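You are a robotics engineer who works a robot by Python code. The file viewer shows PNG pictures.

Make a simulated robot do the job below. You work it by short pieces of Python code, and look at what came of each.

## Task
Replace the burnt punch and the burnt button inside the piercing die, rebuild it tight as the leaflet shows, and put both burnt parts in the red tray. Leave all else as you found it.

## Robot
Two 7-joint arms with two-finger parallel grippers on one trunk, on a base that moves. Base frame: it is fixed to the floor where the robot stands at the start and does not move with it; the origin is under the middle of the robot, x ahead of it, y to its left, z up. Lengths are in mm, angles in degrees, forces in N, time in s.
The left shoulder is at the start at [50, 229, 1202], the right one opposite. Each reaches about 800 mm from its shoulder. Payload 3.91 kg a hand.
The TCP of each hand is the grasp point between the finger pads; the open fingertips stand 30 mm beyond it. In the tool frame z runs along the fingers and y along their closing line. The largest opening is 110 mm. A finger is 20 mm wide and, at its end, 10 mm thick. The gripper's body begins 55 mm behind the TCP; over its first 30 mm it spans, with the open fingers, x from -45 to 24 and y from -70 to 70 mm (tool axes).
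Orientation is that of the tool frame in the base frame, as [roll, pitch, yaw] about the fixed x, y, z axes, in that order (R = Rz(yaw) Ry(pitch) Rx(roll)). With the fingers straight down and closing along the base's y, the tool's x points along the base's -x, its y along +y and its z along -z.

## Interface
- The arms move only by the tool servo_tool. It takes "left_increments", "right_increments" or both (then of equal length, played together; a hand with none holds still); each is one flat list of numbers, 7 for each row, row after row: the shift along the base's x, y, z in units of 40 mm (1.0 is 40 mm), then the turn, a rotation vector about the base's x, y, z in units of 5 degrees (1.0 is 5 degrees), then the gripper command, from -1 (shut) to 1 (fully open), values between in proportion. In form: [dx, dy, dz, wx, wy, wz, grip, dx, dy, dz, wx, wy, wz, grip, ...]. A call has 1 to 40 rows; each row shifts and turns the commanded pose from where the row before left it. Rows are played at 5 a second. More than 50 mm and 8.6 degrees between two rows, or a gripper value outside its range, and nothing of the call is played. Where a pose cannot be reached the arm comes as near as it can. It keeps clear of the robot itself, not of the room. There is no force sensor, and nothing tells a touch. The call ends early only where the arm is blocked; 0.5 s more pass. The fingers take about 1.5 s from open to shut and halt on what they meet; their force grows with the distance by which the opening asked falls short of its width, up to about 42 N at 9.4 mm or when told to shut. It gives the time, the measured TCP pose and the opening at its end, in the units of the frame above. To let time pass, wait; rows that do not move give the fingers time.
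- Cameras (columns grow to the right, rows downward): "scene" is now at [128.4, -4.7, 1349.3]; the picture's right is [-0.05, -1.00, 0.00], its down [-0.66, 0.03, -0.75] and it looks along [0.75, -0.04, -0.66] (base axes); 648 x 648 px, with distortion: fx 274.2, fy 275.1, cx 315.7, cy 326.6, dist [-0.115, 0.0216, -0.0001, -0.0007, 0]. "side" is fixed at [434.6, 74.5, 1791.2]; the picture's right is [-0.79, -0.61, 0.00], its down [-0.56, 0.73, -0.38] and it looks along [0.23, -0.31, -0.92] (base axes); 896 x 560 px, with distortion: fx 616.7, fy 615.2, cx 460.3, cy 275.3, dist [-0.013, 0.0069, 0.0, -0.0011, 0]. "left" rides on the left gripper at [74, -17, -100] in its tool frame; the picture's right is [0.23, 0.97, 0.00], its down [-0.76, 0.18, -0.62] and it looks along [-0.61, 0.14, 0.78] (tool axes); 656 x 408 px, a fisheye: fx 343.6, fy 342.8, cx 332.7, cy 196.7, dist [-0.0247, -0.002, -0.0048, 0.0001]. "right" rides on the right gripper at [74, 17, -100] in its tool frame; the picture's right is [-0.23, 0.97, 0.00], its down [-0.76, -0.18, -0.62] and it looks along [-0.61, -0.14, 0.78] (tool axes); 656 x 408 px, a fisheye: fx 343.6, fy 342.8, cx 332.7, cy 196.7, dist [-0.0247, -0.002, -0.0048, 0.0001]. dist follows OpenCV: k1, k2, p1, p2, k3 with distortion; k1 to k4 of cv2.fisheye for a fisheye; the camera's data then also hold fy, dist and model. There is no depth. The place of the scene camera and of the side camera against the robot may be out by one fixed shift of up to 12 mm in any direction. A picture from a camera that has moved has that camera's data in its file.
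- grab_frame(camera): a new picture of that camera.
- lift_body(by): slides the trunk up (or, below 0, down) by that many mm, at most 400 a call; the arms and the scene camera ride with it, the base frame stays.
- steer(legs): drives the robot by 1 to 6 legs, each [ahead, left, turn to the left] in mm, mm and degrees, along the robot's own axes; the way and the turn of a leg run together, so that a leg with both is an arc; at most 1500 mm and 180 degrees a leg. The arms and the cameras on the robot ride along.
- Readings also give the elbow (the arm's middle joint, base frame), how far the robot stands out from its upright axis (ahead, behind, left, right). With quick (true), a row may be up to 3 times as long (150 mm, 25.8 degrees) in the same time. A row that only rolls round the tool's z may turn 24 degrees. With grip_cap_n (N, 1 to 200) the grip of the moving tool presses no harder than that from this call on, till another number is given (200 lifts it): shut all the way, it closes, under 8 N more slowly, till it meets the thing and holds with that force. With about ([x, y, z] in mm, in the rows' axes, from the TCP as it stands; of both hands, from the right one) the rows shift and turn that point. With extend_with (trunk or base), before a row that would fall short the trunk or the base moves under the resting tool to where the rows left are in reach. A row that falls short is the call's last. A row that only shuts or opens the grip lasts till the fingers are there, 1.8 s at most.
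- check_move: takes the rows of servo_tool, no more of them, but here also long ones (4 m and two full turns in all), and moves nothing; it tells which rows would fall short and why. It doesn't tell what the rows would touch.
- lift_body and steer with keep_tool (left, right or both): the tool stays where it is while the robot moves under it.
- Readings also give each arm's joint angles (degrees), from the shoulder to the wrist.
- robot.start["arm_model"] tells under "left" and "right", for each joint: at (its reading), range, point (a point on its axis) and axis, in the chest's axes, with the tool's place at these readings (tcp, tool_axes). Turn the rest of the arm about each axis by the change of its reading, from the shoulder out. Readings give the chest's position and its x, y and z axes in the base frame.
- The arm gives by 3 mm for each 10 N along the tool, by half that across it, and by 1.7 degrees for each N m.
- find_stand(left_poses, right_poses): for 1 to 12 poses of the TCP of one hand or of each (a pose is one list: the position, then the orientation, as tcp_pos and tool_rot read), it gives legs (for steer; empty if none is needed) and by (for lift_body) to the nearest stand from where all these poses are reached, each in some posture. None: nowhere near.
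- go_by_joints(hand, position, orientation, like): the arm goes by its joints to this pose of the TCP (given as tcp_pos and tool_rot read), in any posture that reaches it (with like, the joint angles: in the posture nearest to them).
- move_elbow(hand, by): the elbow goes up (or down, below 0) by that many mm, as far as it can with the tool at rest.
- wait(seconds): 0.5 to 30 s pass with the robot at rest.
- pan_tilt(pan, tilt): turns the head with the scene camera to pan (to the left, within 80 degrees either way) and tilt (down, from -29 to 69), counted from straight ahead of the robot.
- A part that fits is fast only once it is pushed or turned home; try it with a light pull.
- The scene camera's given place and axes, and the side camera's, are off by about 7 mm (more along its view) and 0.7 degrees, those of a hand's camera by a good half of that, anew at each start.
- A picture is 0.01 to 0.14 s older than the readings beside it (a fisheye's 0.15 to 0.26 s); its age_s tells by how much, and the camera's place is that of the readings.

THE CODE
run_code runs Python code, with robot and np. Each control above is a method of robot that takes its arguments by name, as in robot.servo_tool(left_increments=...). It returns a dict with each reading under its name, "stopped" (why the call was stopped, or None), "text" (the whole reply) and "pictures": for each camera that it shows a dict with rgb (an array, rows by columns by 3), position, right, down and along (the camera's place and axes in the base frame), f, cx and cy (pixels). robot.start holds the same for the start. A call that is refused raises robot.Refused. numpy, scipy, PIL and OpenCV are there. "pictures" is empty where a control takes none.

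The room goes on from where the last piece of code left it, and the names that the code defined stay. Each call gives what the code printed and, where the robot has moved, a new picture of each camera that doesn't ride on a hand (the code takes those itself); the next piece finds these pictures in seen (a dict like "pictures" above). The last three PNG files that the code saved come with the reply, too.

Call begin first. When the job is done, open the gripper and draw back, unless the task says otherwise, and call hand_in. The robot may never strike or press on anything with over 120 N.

Request:
begin()

```text
The code runs in /workdir/runs/start0.
t: 0.0
left_tcp_pos: [271.9, 97.3, 1000.7]
left_tool_rot: [179.9, 0.0, -180.0]
left_finger_gap: 110.0
left_joint angles: [150.1, -0.9, -146.7, 137.6, 136.1, -22.2, 71.8]
left_elbow: [218.0, 211.8, 1462.2]
right_tcp_pos: [396.8, -243.2, 1034.4]
right_tool_rot: [-179.9, -0.1, -180.0]
right_finger_gap: 110.1
right_joint angles: [-42.2, 134.9, 34.6, 118.2, -67.3, 61.8, -128.7]
right_elbow: [216.4, -438.6, 1357.4]
trunk travel left (down, up): [-422.0, 81.0]
robot x, y, heading: [-0.6, -0.3, -0.2]
stands out: [445.0, 295.0, 295.0, 514.0]
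chest position: [-1.5, 0.2, 1201.5]
chest axes: [[1.0, 0.0, 0.0], [0.0, 1.0, 0.0], [0.0, 0.0, 1.0]]
head pan, tilt: [-2.7, 41.4]
at 0 s; pictures: scene, side
```

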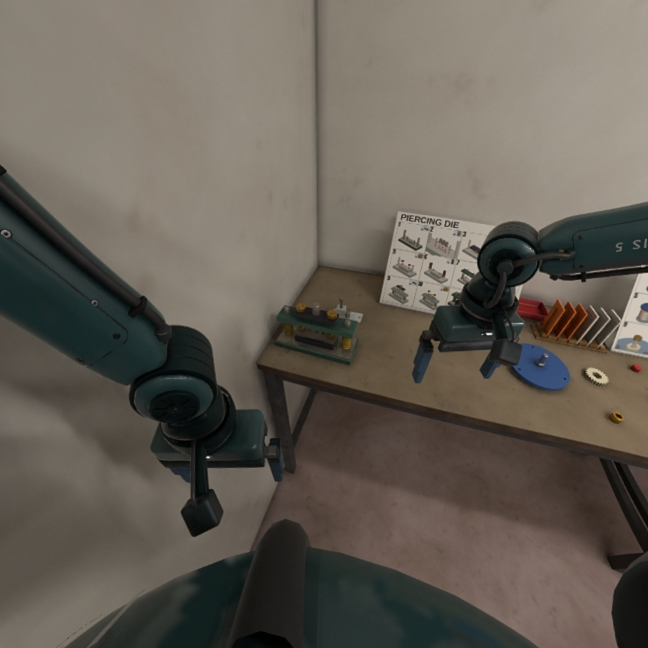

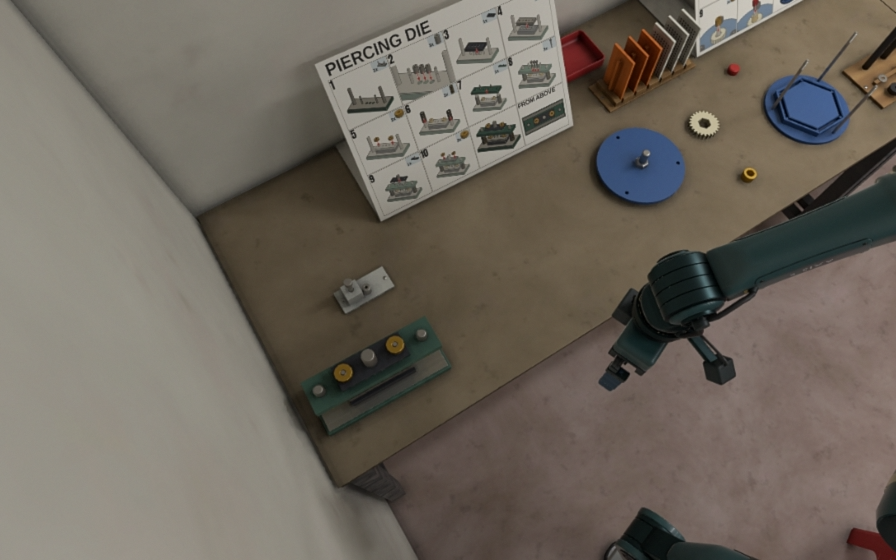

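```python
import numpy as np, cv2, json
from PIL import Image
print(robot.start.keys())
for k,v in robot.start.items():
    if k not in('pictures','text'): print(k, v)
for c,p in robot.start['pictures'].items():
    print(c,{k:v for k,v in p.items() if k!='rgb'})
def save(a,name,box=None,s=1):
    if isinstance(a,dict): a=a['rgb']
    if box is not None:
        a=a[box[1]:box[3],box[0]:box[2]]
    if s!=1: a=cv2.resize(a,None,fx=s,fy=s,interpolation=cv2.INTER_CUBIC)
    Image.fromarray(a).save(name)
P=robot.start['pictures']
save(P['side'],'a.png',(300,0,620,230),4)
save(P['side'],'b.png',(280,240,480,450),5)
r=robot.grab_frame(camera='right')
print(r.keys()); print(r['text'])
save(r['pictures']['right'],'c.png',s=2)
```

```text
dict_keys(['stopped', 'text', 't', 'left_tcp_pos', 'left_tool_rot', 'left_finger_gap', 'left_joint angles', 'left_elbow', 'right_tcp_pos', 'right_tool_rot', 'right_finger_gap', 'right_joint angles', 'right_elbow', 'trunk travel left (down, up)', 'robot x, y, heading', 'stands out', 'chest position', 'chest axes', 'head pan, tilt', 'pictures', 'arm_model'])
stopped None
t 0.0
left_tcp_pos [271.9, 97.3, 1000.7]
left_tool_rot [179.9, 0.0, -180.0]
left_finger_gap 110.0
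left_joint angles [150.1, -0.9, -146.7, 137.6, 136.1, -22.2, 71.8]
left_elbow [218.0, 211.8, 1462.2]
right_tcp_pos [396.8, -243.2, 1034.4]
right_tool_rot [-179.9, -0.1, -180.0]
right_finger_gap 110.1
right_joint angles [-42.2, 134.9, 34.6, 118.2, -67.3, 61.8, -128.7]
right_elbow [216.4, -438.6, 1357.4]
trunk travel left (down, up) [-422.0, 81.0]
robot x, y, heading [-0.6, -0.3, -0.2]
stands out [445.0, 295.0, 295.0, 514.0]
chest position [-1.5, 0.2, 1201.5]
chest axes [[1.0, 0.0, 0.0], [0.0, 1.0, 0.0], [0.0, 0.0, 1.0]]
head pan, tilt [-2.7, 41.4]
arm_model {'left': {'at': [150.14, -0.92, -146.68, 137.6, 136.07, -22.18, 71.78], 'range': [[-66.0, 170.0], [-23.0, 147.0], [-147.0, 147.0], [2.0, 144.0], [-164.0, 164.0], [-115.0, 115.0], [-172.0, 172.0]], 'point': [[50.0, 164.6, 0.0], [50.0, 229.0, 0.0], [96.3, 227.5, 80.6], [218.7, 213.1, 260.3], [247.4, 170.3, 176.9], [271.5, 97.2, -12.0], [271.5, 97.2, -67.0]], 'axis': [[0.0, -1.0, 0.0], [-0.8673, 0.0, 0.4979], [-0.4978, 0.016, -0.8671], [0.4831, 0.8355, -0.2619], [-0.1181, 0.3586, 0.926], [-0.9498, -0.3128, 0.0], [-0.0001, 0.0, 1.0]], 'slides': [False, False, False, False, False, False, False], 'tcp': [271.5, 97.2, -202.0], 'tool_axes': [[-1.0, 0.0, -0.0001], [0.0, 1.0, 0.0], [0.0001, 0.0, -1.0]]}, 'right': {'at': [-42.21, 134.85, 34.59, 118.21, -67.33, 61.84, -128.71], 'range': [[-66.0, 170.0], [-23.0, 147.0], [-147.0, 147.0], [2.0, 144.0], [-164.0, 164.0], [-115.0, 115.0], [-172.0, 172.0]], 'point': [[50.0, -164.6, 0.0], [50.0, -229.0, 0.0], [94.1, -294.9, 48.6], [214.5, -440.8, 156.8], [284.1, -383.4, 118.4], [396.7, -243.1, 22.2], [396.7, -243.1, -32.8]], 'axis': [[0.0, -1.0, 0.0], [-0.7407, 0.0, 0.6718], [0.4738, -0.7089, 0.5224], [-0.0284, 0.5806, 0.8137], [0.5516, 0.6879, -0.4716], [-0.7801, 0.6256, 0.0001], [0.0001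, 0.0003, -1.0]], 'slides': [False, False, False, False, False, False, False], 'tcp': [396.7, -243.0, -167.8], 'tool_axes': [[-1.0, 0.0002, -0.0001], [0.0002, 1.0, 0.0003], [0.0001, 0.0003, -1.0]]}}
scene {'position': array([ 128.4,   -4.7, 1349.3]), 'right': array([-0.0475, -0.9989,  0.    ]), 'down': array([-0.6599,  0.0314, -0.7507]), 'along': array([ 0.7498, -0.0356, -0.6607]), 'f': 274.2, 'cx': 315.7, 'cy': 326.6, 'fy': 275.1, 'dist': array([-1.15e-01,  2.16e-02, -1.00e-04, -7.00e-04,  0.00e+00]), 'model': 'radial', 'age_s': 0.037}
right {'position': array([ 322.7, -226.4, 1134.3]), 'right': array([ 2.266e-01,  9.740e-01, -3.000e-04]), 'down': array([ 0.7623, -0.1772,  0.6225]), 'along': array([ 0.6063, -0.1412, -0.7826]), 'f': 343.6, 'cx': 332.7, 'cy': 196.7, 'fy': 342.8, 'dist': array([-0.0247, -0.002 , -0.0048,  0.0001]), 'model': 'fisheye', 'age_s': 0.206}
left {'position': array([ 198.3,   80.7, 1101.4]), 'right': array([-2.267e-01,  9.739e-01,  4.000e-04]), 'down': array([0.7621, 0.1771, 0.6228]), 'along': array([ 0.6065,  0.1415, -0.7823]), 'f': 343.6, 'cx': 332.7, 'cy': 196.7, 'fy': 342.8, 'dist': array([-0.0247, -0.002 , -0.0048,  0.0001]), 'model': 'fisheye', 'age_s': 0.213}
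side {'position': array([ 434.6,   74.5, 1791.2]), 'right': array([-0.7947, -0.6071,  0.    ]), 'down': array([-0.5604,  0.7336, -0.3843]), 'along': array([ 0.2333, -0.3054, -0.9232]), 'f': 616.7, 'cx': 460.3, 'cy': 275.3, 'fy': 615.2, 'dist': array([-0.013 ,  0.0069,  0.    , -0.0011,  0.    ]), 'model': 'radial', 'age_s': 0.084}
dict_keys(['stopped', 'text', 'taken', 'pictures'])
taken
at 0 s; pictures: a.png, b.png, c.png
```

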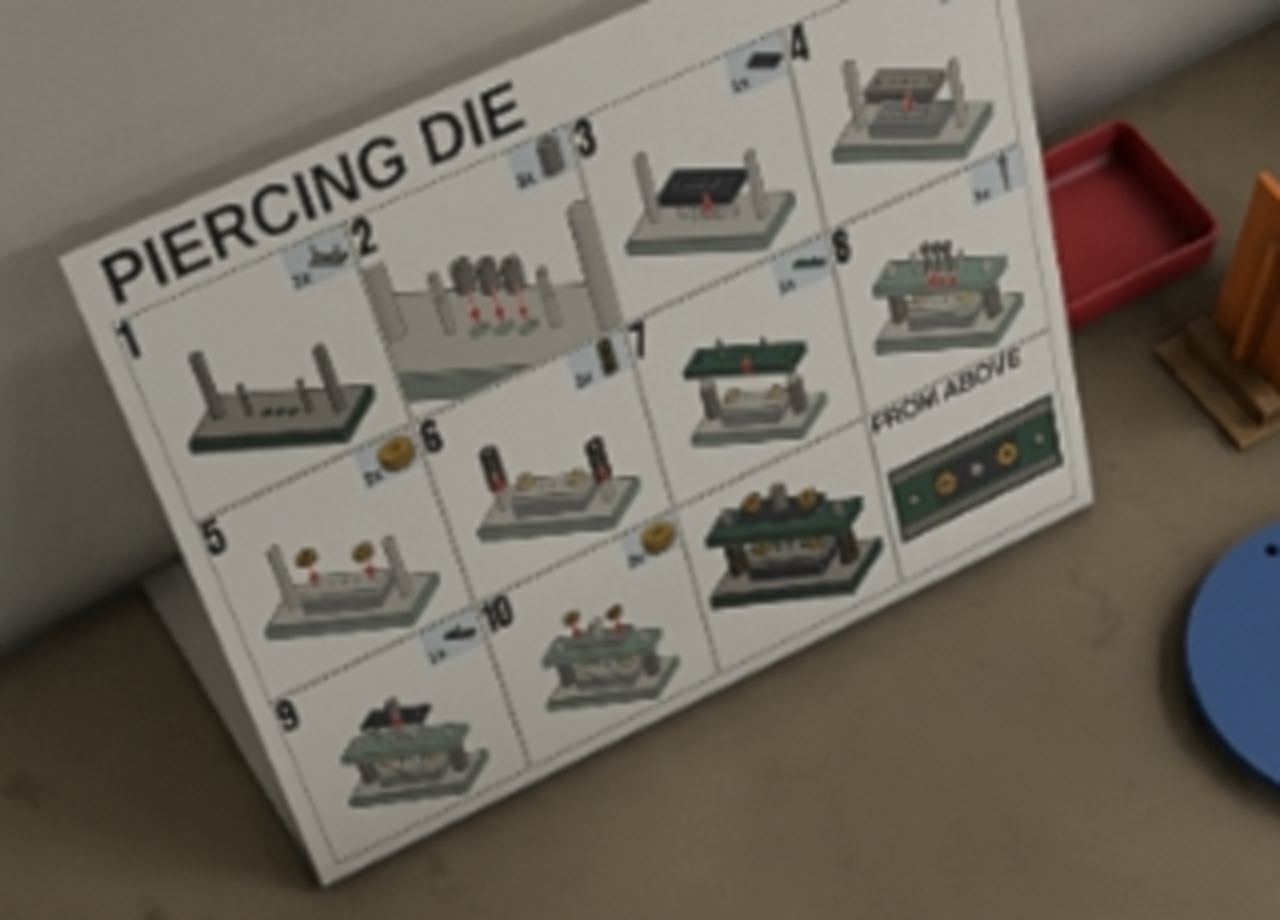

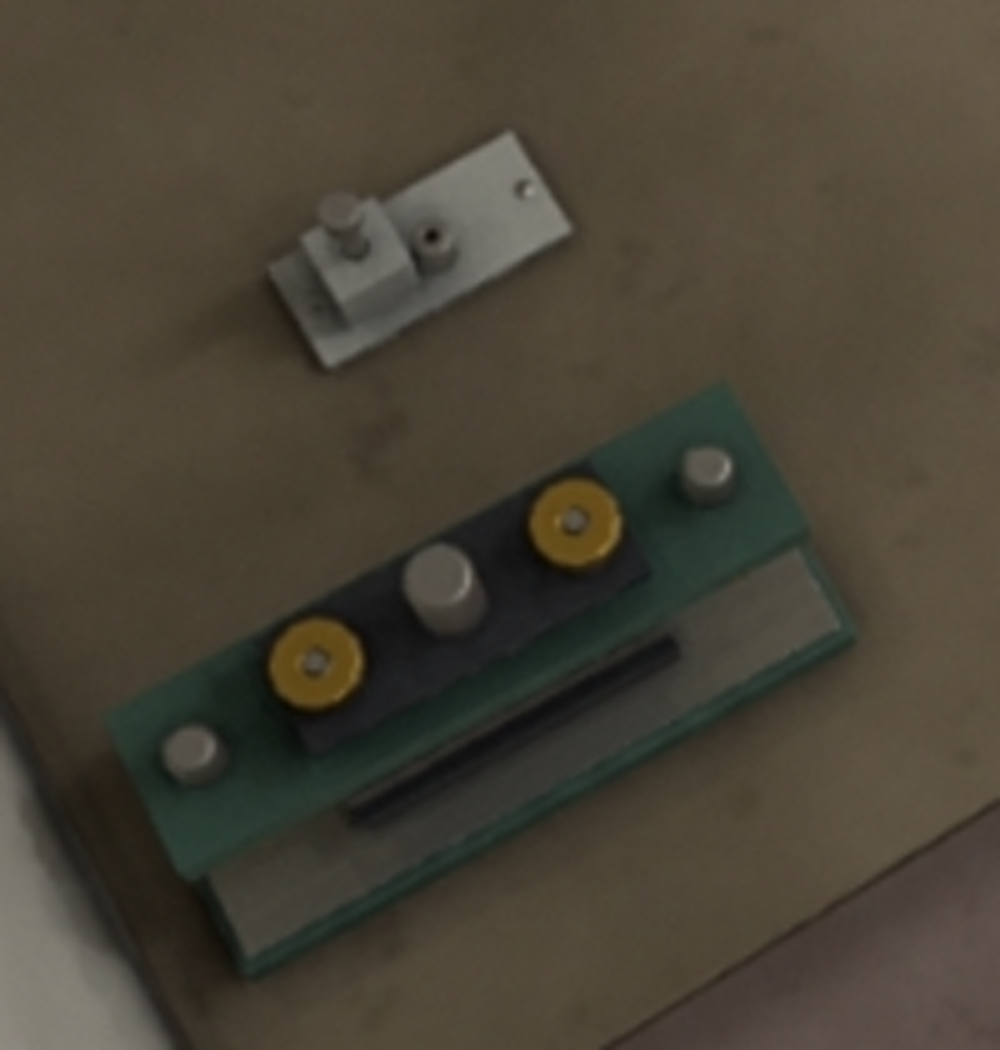

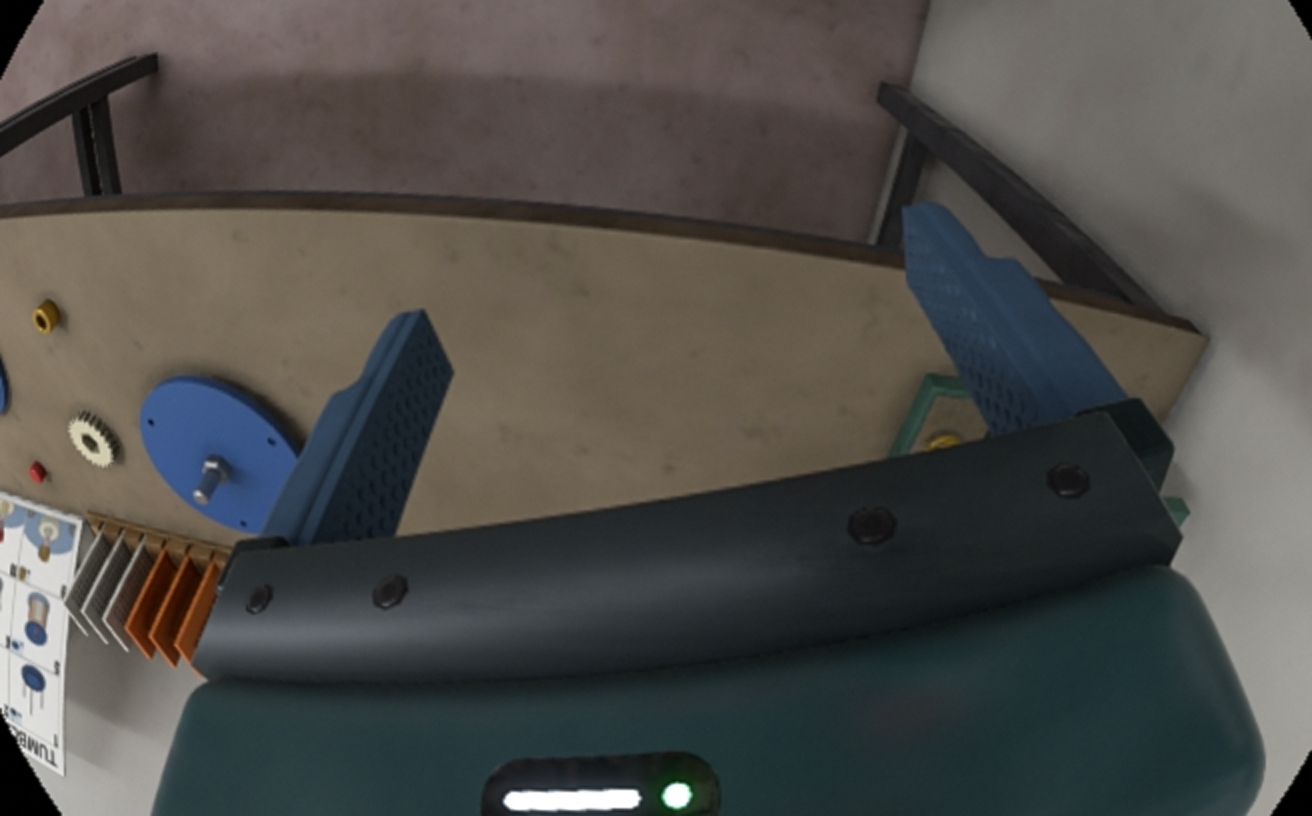

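```python
from scipy.spatial.transform import Rotation as Rot
def Kof(p): return np.array([[p['f'],0,p['cx']],[0,p.get('fy',p['f']),p['cy']],[0,0,1.]])
def Rc(p):
    R=np.array([p['right'],p['down'],p['along']],float)
    u,s,vt=np.linalg.svd(R); return u@vt
def ray(p,uv):
    pts=np.array(uv,float).reshape(-1,1,2)
    if p['model']=='fisheye': n=cv2.fisheye.undistortPoints(pts,Kof(p),np.array(p['dist'],float))
    else: n=cv2.undistortPointsIter(pts,Kof(p),np.array(p['dist'],float),None,None,(3,100,1e-9))
    n=n.reshape(-1,2); d=np.c_[n,np.ones(len(n))]@Rc(p); d/=np.linalg.norm(d,axis=1)[:,None]
    return d[0] if np.ndim(uv)==1 else d
def proj(p,X):
    X=np.array(X,float); one=X.ndim==1
    Y=(X.reshape(-1,3)-p['position'])@Rc(p).T
    if p['model']=='fisheye':
        r=np.hypot(Y[:,0],Y[:,1]); th=np.arctan2(r,Y[:,2]); k=p['dist']
        td=th*(1+k[0]*th**2+k[1]*th**4+k[2]*th**6+k[3]*th**8)
        s=td/np.maximum(r,1e-9)
        uv=np.c_[p['f']*Y[:,0]*s+p['cx'],p['fy']*Y[:,1]*s+p['cy']]
    else:
        uv,_=cv2.projectPoints(Y.reshape(-1,1,3),np.zeros(3),np.zeros(3),Kof(p),np.array(p['dist'],float)); uv=uv.reshape(-1,2)
    return uv[0] if one else uv
def onz(p,uv,z):
    d=ray(p,uv); o=np.array(p['position'])
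    if d.ndim==1: return o+d*(z-o[2])/d[2]
    return o+d*((z-o[2])/d[:,2])[:,None]
def tri(obs):
    A=np.zeros((3,3));b=np.zeros(3)
    for p,uv in obs:
        d=ray(p,uv);M=np.eye(3)-np.outer(d,d);A+=M;b+=M@p['position']
    X=np.linalg.solve(A,b)
    res=[np.linalg.norm(np.cross(X-p['position'],ray(p,uv))) for p,uv in obs]
    return X,np.round(res,1)
np.set_printoptions(precision=1,suppress=True)
sc,sd=P['scene'],P['side']
for n,a,b in [('table near-left',(257,364),(337,486)),('table far-left',(319,265),(197,217)),('leaf TL',(398,211),(316,64)),('leaf BL',(380,303),(381,221)),('nutL',(301,306),(343,372.5)),('nutR',(332,313),(395,344.5)),('base FR',(351,365),(451,367)),('yellow',(617,416),(750,174)),('red',(636,367),(733,69)),('gear',(596,376),(704,124))]:
    print(n,tri([(sc,a),(sd,b)]))
save(sc,'a.png',(250,190,570,400),4)
```

```text
table near-left (array([627.3, 136. , 779.6]), array([3.5, 3.5]))
table far-left (array([1138.1,  -60.9,  795.6]), array([5.5, 5.5]))
leaf TL (array([ 997.5, -308.9, 1063.9]), array([1.2, 1.2]))
leaf BL (array([ 864.6, -255.3,  797.5]), array([3.3, 3.3]))
nutL (array([696.5,   7.7, 920.8]), array([1.4, 1.4]))
nutR (array([663.8, -69.7, 920.9]), array([1.4, 1.4]))
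base FR (array([ 598.8, -118. ,  795.6]), array([2.7, 2.7]))
yellow (array([ 377.9, -736.2,  815.9]), array([1.7, 1.7]))
red (array([ 517. , -941.7,  814.5]), array([4., 4.]))
gear (array([ 499.8, -789.7,  810.2]), array([2.6, 2.6]))
at 0 s; pictures: a.png
```

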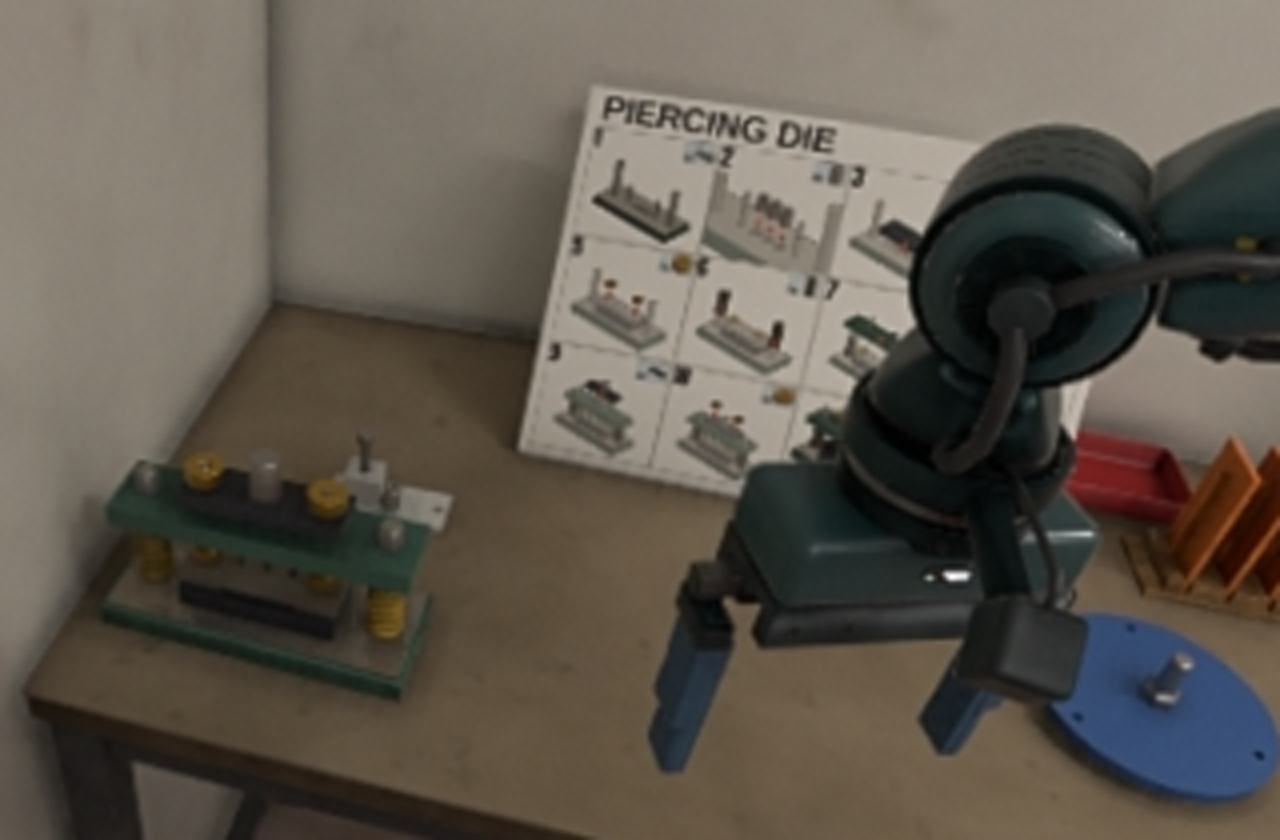

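```python
import time
for n,uv in [('NL',(337,486)),('front',(600,324)),('front2',(740,238)),('FL',(197,217)),('back',(335,147)),('leafBL',(381,221)),('leafBR',(573,126)),('tray',(585,55)),('holder',(364,290)),('blue',(641,168))]:
    print(n,onz(sd,uv,800))
ims=[]
for pan,tilt in [(60,55),(-50,45),(0,69)]:
    r=robot.pan_tilt(pan=pan,tilt=tilt)
    g=robot.grab_frame(camera='scene')['pictures']['scene']; ims.append(g['rgb']); print(g['position'],g['along'])
save(np.hstack(ims),'a.png')
r=robot.pan_tilt(pan=-10,tilt=45); print(r['text'])
```

```text
NL [622.6 138.1 800. ]
front [ 443.5 -325.6  800. ]
front2 [ 330.6 -615.6  800. ]
FL [1134.4  -54.7  800. ]
back [1036.3 -319.5  800. ]
leafBL [ 863.7 -251.1  800. ]
leafBR [ 702.2 -636.1  800. ]
tray [ 779.5 -798.9  800. ]
holder [ 800.3 -130.8  800. ]
blue [ 547.9 -634.1  800. ]
[  71.1   72.5 1327.4] [ 0.3  0.5 -0.8]
[  90.7  -73.  1342.9] [ 0.5 -0.5 -0.7]
[  92.4   -0.1 1309.6] [ 0.4 -0.  -0.9]
t: 6.9
left_tcp_pos: [271.9, 97.2, 1000.7]
left_tool_rot: [179.9, 0.0, -180.0]
left_finger_gap: 110.0
left_joint angles: [150.1, -0.9, -146.7, 137.6, 136.1, -22.2, 71.8]
left_elbow: [218.0, 211.8, 1462.2]
right_tcp_pos: [396.7, -243.2, 1034.4]
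right_tool_rot: [-179.9, -0.1, -180.0]
right_finger_gap: 110.1
right_joint angles: [-42.2, 134.9, 34.6, 118.2, -67.3, 61.8, -128.7]
right_elbow: [211.8, -441.4, 1357.7]
trunk travel left (down, up): [-422.0, 81.0]
robot x, y, heading: [-0.6, -0.3, -0.2]
stands out: [445.0, 295.0, 295.0, 514.0]
chest position: [-1.5, 0.2, 1201.5]
chest axes: [[1.0, 0.0, 0.0], [0.0, 1.0, 0.0], [0.0, 0.0, 1.0]]
head pan, tilt: [-10.0, 44.9]
at 7 s; pictures: scene, side, a.png
```

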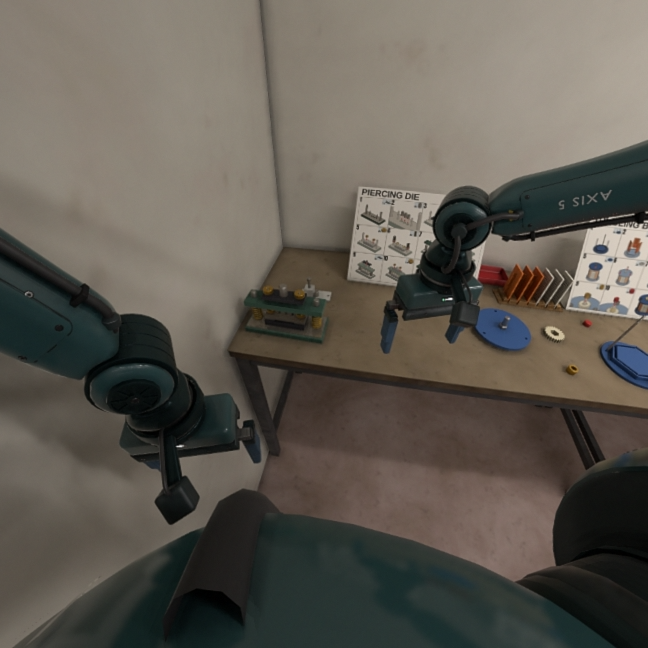

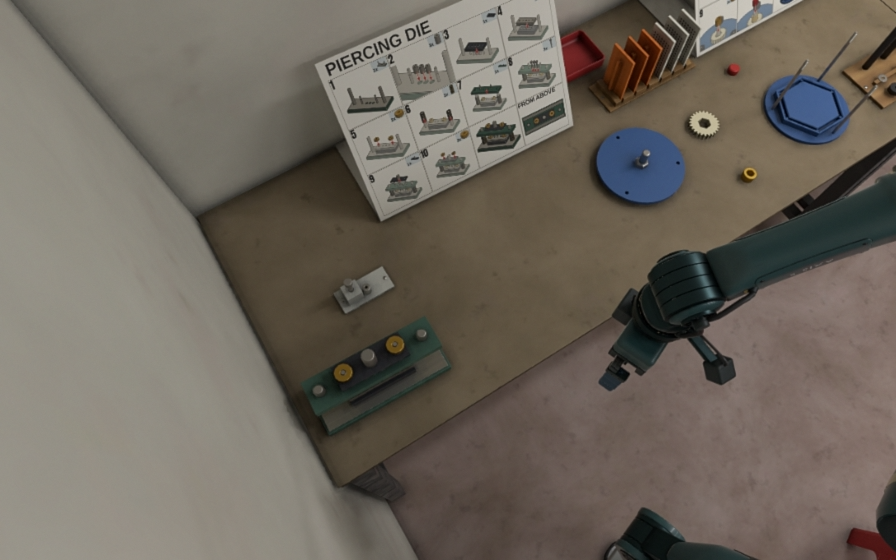

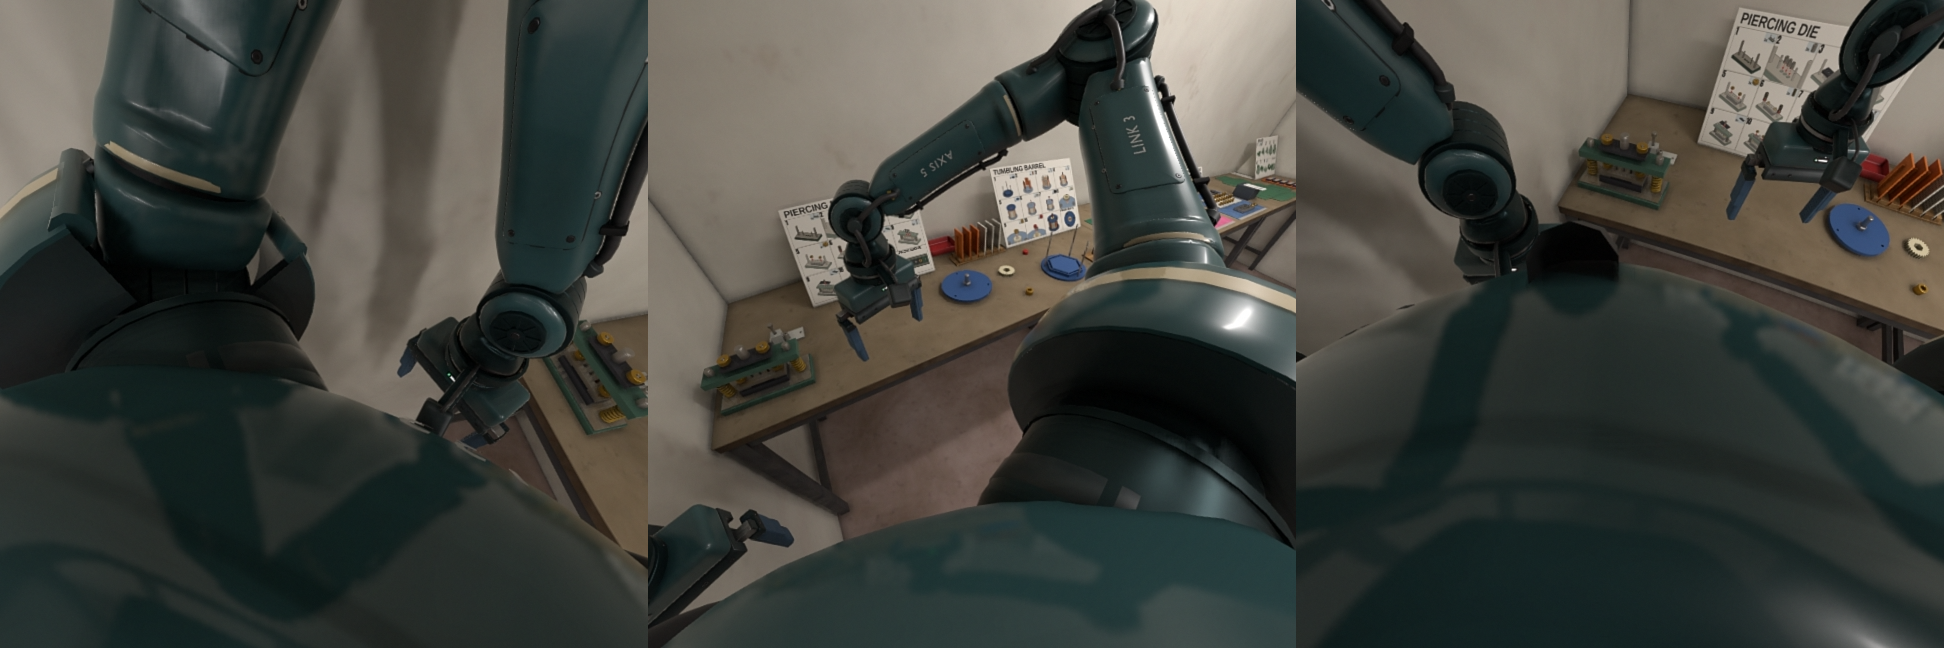

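```python
ST=dict(r)  # last readings
GR={'left':1.0,'right':1.0}
def upd(r):
    global ST
    if 'right_tcp_pos' in r: ST=dict(r)
    if r.get('stopped'): print('STOPPED:',r['stopped'])
    return r
def pose(h='right'):
    return np.array(ST[h+'_tcp_pos'],float),Rot.from_euler('xyz',ST[h+'_tool_rot'],degrees=True).as_matrix()
def rpy(R): return Rot.from_matrix(R).as_euler('xyz',degrees=True)
def Rz(a): return Rot.from_euler('z',a,degrees=True).as_matrix()
def Ry(a): return Rot.from_euler('y',a,degrees=True).as_matrix()
def Rx(a): return Rot.from_euler('x',a,degrees=True).as_matrix()
RD=np.diag([-1.,1,-1])
TA=-21.2
RT=Rz(TA)
def W(u,v,z): return RT@np.array([u,v,z],float)
def T(X): return np.array(X,float)@RT
def down(yaw=0,pitch=0):  # yaw vs table normal; pitch>0: fingers lean away from camera side (forward)
    return Rz(TA+yaw)@Ry(-pitch)@RD
def rows_for(dp,rv,g,step=30,rstep=7,n=None):
    if n is None: n=max(1,int(np.ceil(max(np.linalg.norm(dp)/step,np.linalg.norm(rv)/rstep))))
    return [list(np.r_[np.array(dp)/40/n,np.array(rv)/5/n,g]) for i in range(n)]
def play(h,rows,**kw):
    for i in range(0,len(rows),40):
        r=upd(robot.servo_tool(**{h+'_increments':[float(x) for row in rows[i:i+40] for x in row]},**kw))
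        if r.get('stopped'): break
    return r
def delta(h,p,R):
    p0,R0=pose(h)
    dp=np.zeros(3) if p is None else np.array(p,float)-p0
    rv=np.zeros(3) if R is None else Rot.from_matrix(R@R0.T).as_rotvec(degrees=True)
    return dp,rv
def move(p=None,R=None,h='right',step=30,rstep=7,**kw):
    dp,rv=delta(h,p,R)
    return play(h,rows_for(dp,rv,GR[h],step,rstep),**kw)
def chk(p=None,R=None,h='right'):
    dp,rv=delta(h,p,R)
    r=robot.check_move(**{h+'_increments':[float(x) for row in rows_for(dp,rv,GR[h],40,8) for x in row][:280]})
    return r['text']
def show(h='right'):
    p,R=pose(h)
    print(h,'uvz',T(p),'rot',np.round(ST[h+'_tool_rot'],1),'gap',ST[h+'_finger_gap'],'q',ST[h+'_joint angles'],'elb',T(ST[h+'_elbow']),'chest',ST['chest position'],'t',ST['t'])
PICS=[]
def pic(c='right'):
    g=robot.grab_frame(camera=c)['pictures'][c]
    if c in('left','right'): g['tcp'],g['Rt']=pose(c); g['gap']=ST[c+'_finger_gap']
    g['cam']=c; g['id']=len(PICS); PICS.append(g); return g
p0,R0=pose()
print(chk(None,Ry(40)@R0))
move(None,Ry(40)@R0); show()
g=pic(); save(g['rgb'][::-1,::-1].copy(),'a.png',s=2)
```

```text
every row is in reach
right uvz [ 457.4  -81.9 1033.9] rot [-179.9  -39.9  179.8] gap 110.1 q [-62.9, 146.0, 43.0, 87.1, -40.2, 96.0, -147.3] elb [ 414.8 -261.3 1306.4] chest [-1.6, 0.2, 1201.4] t 8.5
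at 8 s; pictures: scene, side, a.png
```

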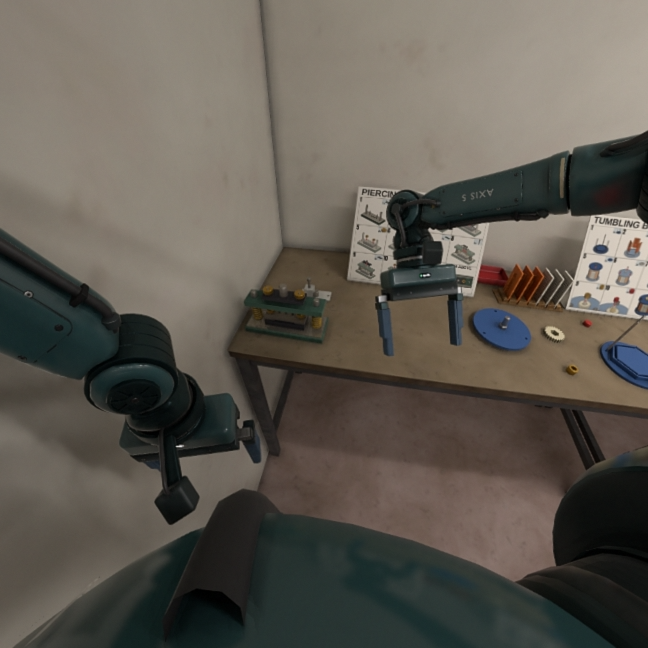

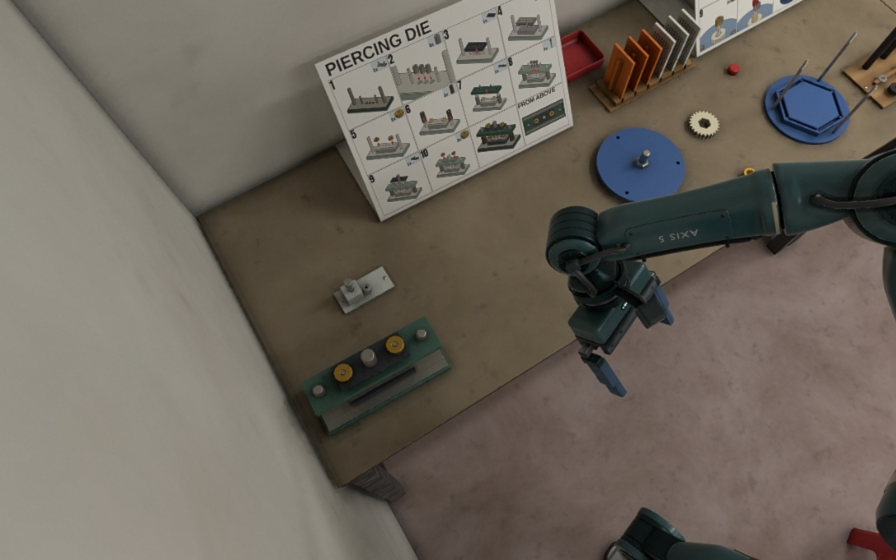

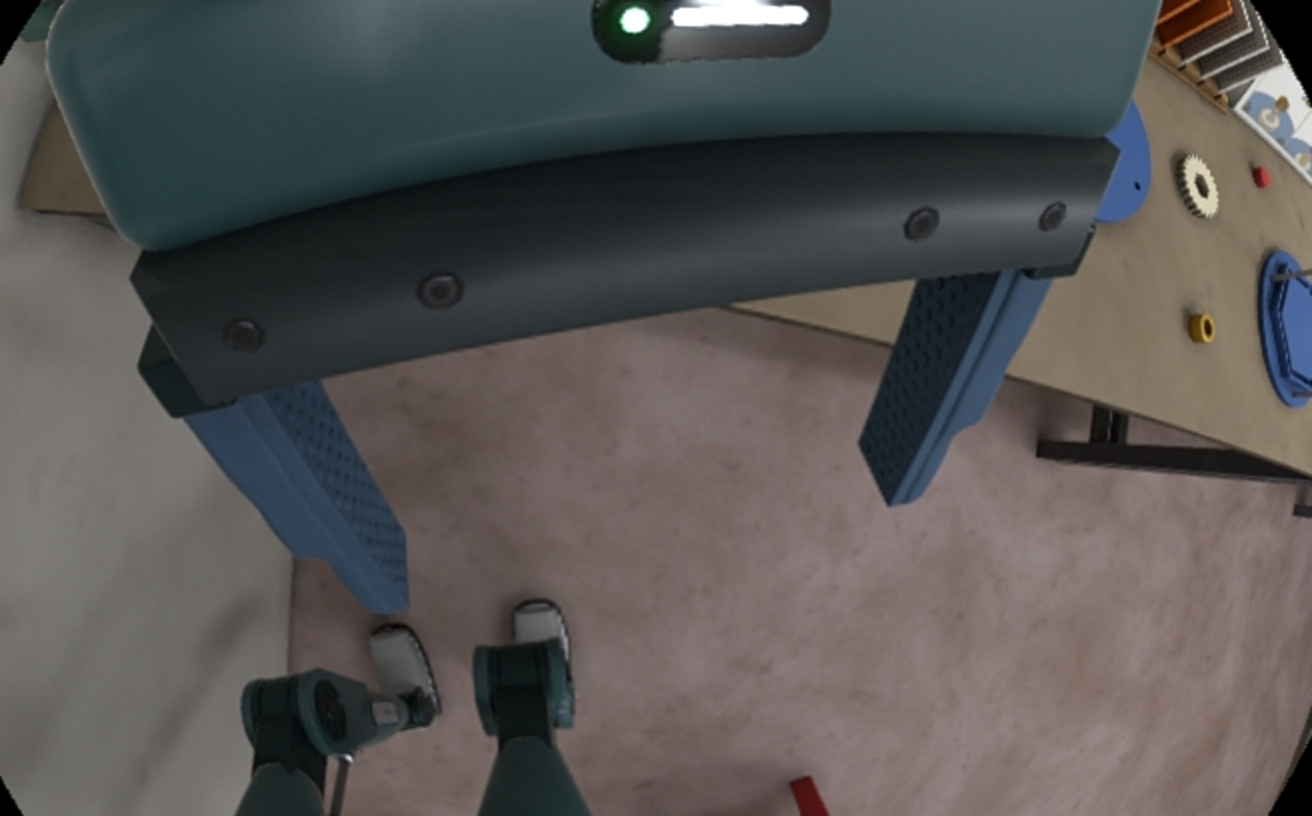

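```python
def unflip(uv,s=2,box=(0,0)): return (655-((uv[0]+0.5)/s-0.5+box[0]),407-((uv[1]+0.5)/s-0.5+box[1]))
X,e=tri([(g,unflip((802,780))),(sd,(849,535))]); print('red',X,T(X),e)
print('toe R',onz(g,unflip((540,600)),30),'toe L',onz(g,unflip((395,625)),30))
for z in (400,500,600): print('knee',z,onz(g,unflip((520,645)),z),onz(g,unflip((285,675)),z))
print('wall floor',T(onz(g,unflip((292,600)),0)))
move(p0,R0); show()
AM=robot.start['arm_model']
def fk(h,q):
    m=AM[h]; R=np.eye(3); t=np.zeros(3); pts=[]
    for i in range(7):
        a=np.array(m['axis'][i]); a=a/np.linalg.norm(a); p=np.array(m['point'][i])
        pts.append(R@p+t)
        Ri=Rot.from_rotvec(a*np.radians(q[i]-m['at'][i])).as_matrix()
        t=R@(p-Ri@p)+t; R=R@Ri
    return R@np.array(m['tcp'])+t, R@np.array(m['tool_axes']).T, pts
p,R,pts=fk('right',ST['right_joint angles']); print(p+ST['chest position'],ST['right_tcp_pos'],pts[3]+ST['chest position'],ST['right_elbow'])
print(np.linalg.norm(pts[3]-pts[1]),np.linalg.norm(pts[5]-pts[3]))
poses=[list(W(u,v,z))+list(rpy(down(y))) for u,v,z,y in [(646,257,860,0),(646,257,1020,0),(646,257,860,70),(793,190,860,0),(793,190,960,0),(600,-100,840,0),(780,-100,840,0)]]
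print(robot.find_stand(right_poses=[[float(x) for x in p] for p in poses])['text'])
```

```text
red [-410.3 -565.4    0.3] [-178.1 -675.5    0.3] [14.3 14.3]
toe R [  96.7 -159.6   30. ] toe L [95.2 98.9 30. ]
knee 400 [ 148.2 -147.1  400. ] [151.2 153.8 400. ]
knee 500 [ 181.9 -157.5  500. ] [184.6 103.7 500. ]
knee 600 [ 215.7 -168.   600. ] [217.9  53.6 600. ]
wall floor [ 42.4 331.2   0. ]
right uvz [ 458.   -84.3 1034.7] rot [179.9  -0.1 180. ] gap 110.1 q [-44.1, 132.6, 37.5, 118.2, -69.1, 64.3, -127.9] elb [ 361.8 -342.3 1345.4] chest [-1.6, 0.2, 1201.4] t 10.0
[ 394.8 -244.1 1034.1] [396.5, -244.2, 1034.7] [ 212.1 -448.8 1347.4] [213.5, -450.0, 1345.4]
310.65380504204774 300.66477648723804
legs: [[225.0, -75.0, 0.0], [0.0, 0.0, 30.0]]
by: 0.0
at 10 s; pictures: scene, side
```

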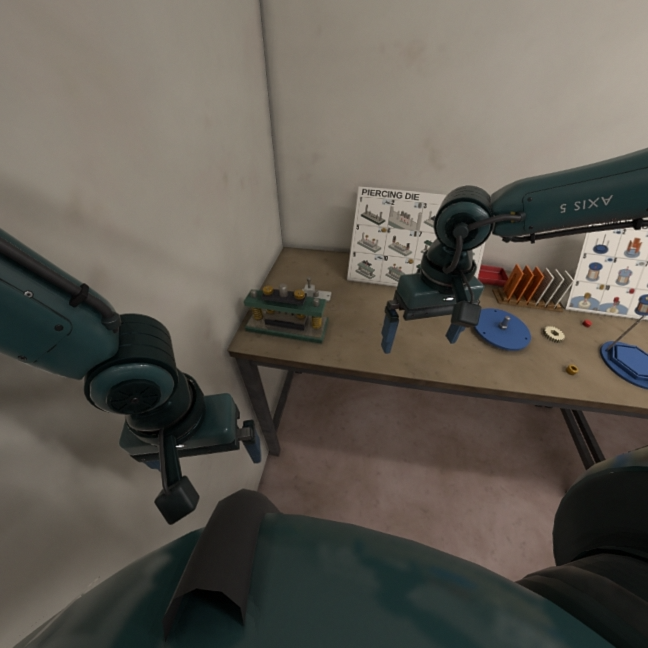

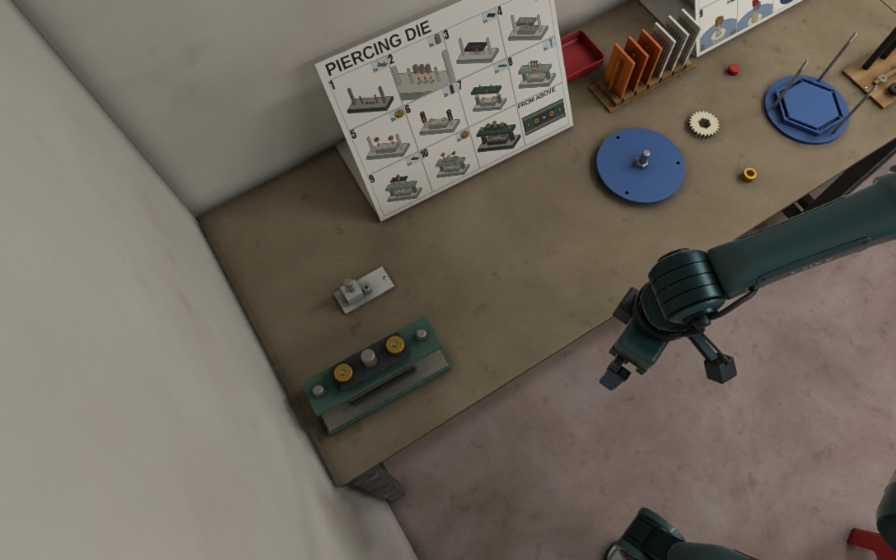

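```python
r=upd(robot.steer(legs=[[200,-190,0]])); print(r['text'])
```

```text
t: 12.4
left_tcp_pos: [465.4, -95.2, 1000.3]
left_tool_rot: [179.9, 0.0, -180.0]
left_finger_gap: 110.0
left_joint angles: [150.1, -0.9, -146.7, 137.6, 136.1, -22.2, 71.8]
left_elbow: [411.7, 25.1, 1462.3]
right_tcp_pos: [590.9, -436.3, 1035.7]
right_tool_rot: [-180.0, -0.2, 179.9]
right_finger_gap: 110.1
right_joint angles: [-44.2, 132.7, 37.6, 117.9, -68.8, 64.5, -128.1]
right_elbow: [409.1, -640.2, 1348.0]
trunk travel left (down, up): [-422.0, 81.0]
robot x, y, heading: [195.2, -186.7, -0.3]
stands out: [445.0, 295.0, 295.0, 522.0]
chest position: [194.8, -190.9, 1202.1]
chest axes: [[1.0, -0.0004, 0.0004], [0.0004, 1.0, -0.0004], [-0.0004, 0.0004, 1.0]]
head pan, tilt: [-10.0, 44.9]
at 12 s; pictures: scene, side
```

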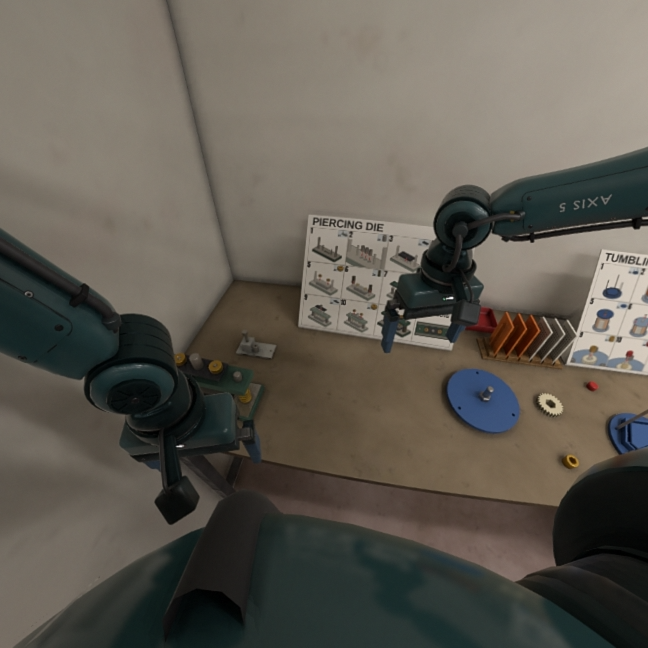

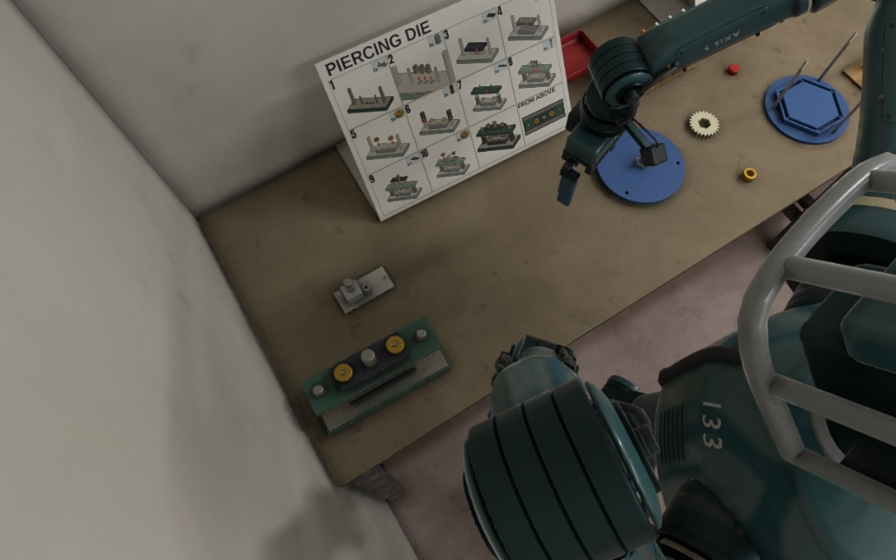

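```python
CAMT={'right':np.array([74,17,-100.]),'left':np.array([74,-17,-100.])}
def lookpos(tgt,dist,R,h='right',ang=24):
    d=np.array([-np.sin(np.radians(ang)),(-0.12 if h=='right' else 0.12),np.cos(np.radians(ang))]); d/=np.linalg.norm(d)
    return np.array(tgt)-R@d*dist-R@CAMT[h]
def warp(p,o,ex,ey,w,hh,s):
    xs,ys=np.meshgrid((np.arange(int(w*s))+.5)/s-w/2,(np.arange(int(hh*s))+.5)/s-hh/2)
    X=np.array(o)+xs[...,None]*np.array(ex)+ys[...,None]*np.array(ey)
    uv=proj(p,X.reshape(-1,3)).reshape(X.shape[0],X.shape[1],2).astype(np.float32)
    return cv2.remap(p['rgb'],uv[...,0],uv[...,1],cv2.INTER_CUBIC)
U_,V_,Z_=W(1,0,0),W(0,1,0),W(0,0,1)
ldn=-(U_*0.49+Z_*0.872)
R=down(0,36)
outs=[]
for v in (-190,-60):
    tg=W(965,v,935); p=lookpos(tg,250,R); print(T(p),chk(p,R))
p=lookpos(W(965,-190,935),250,R); move(p,R); show(); g1=pic()
p=lookpos(W(965,-60,935),250,R); move(p,R); show(); g2=pic()
save(warp(g1,W(965,-200,935),-V_,ldn,320,300,4),'a.png')
save(warp(g2,W(965,-60,935),-V_,ldn,320,300,4),'b.png')
```

```text
[ 868.7 -177.2 1021.7] every row is in reach
[ 868.7  -47.2 1021.7] right hand would fall short: row 5, 6 (row 5: joint 1, 2 at its end (1 is at the shoulder); short by 15.0 mm and 3.0 degrees; another posture of the arm reaches the last pose; with extend_with the robot looks for a place from which the rows are in reach)
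right uvz [ 869.4 -175.6 1021.1] rot [179.7  35.7 158.7] gap 110.1 q [-53.7, 140.8, 34.8, 105.8, -111.9, 50.0, -85.2] elb [ 641.5 -402.7 1335.9] chest [195.6, -191.8, 1203.3] t 14.2
right uvz [ 867.6  -98.3 1022. ] rot [-179.7   36.1  158.8] gap 110.1 q [-65.9, 147.3, 51.6, 98.4, -112.5, 61.1, -84.8] elb [ 667.9 -355.5 1302.5] chest [195.6, -191.6, 1203.4] t 15.3
at 15 s; pictures: scene, side, a.png, b.png
```

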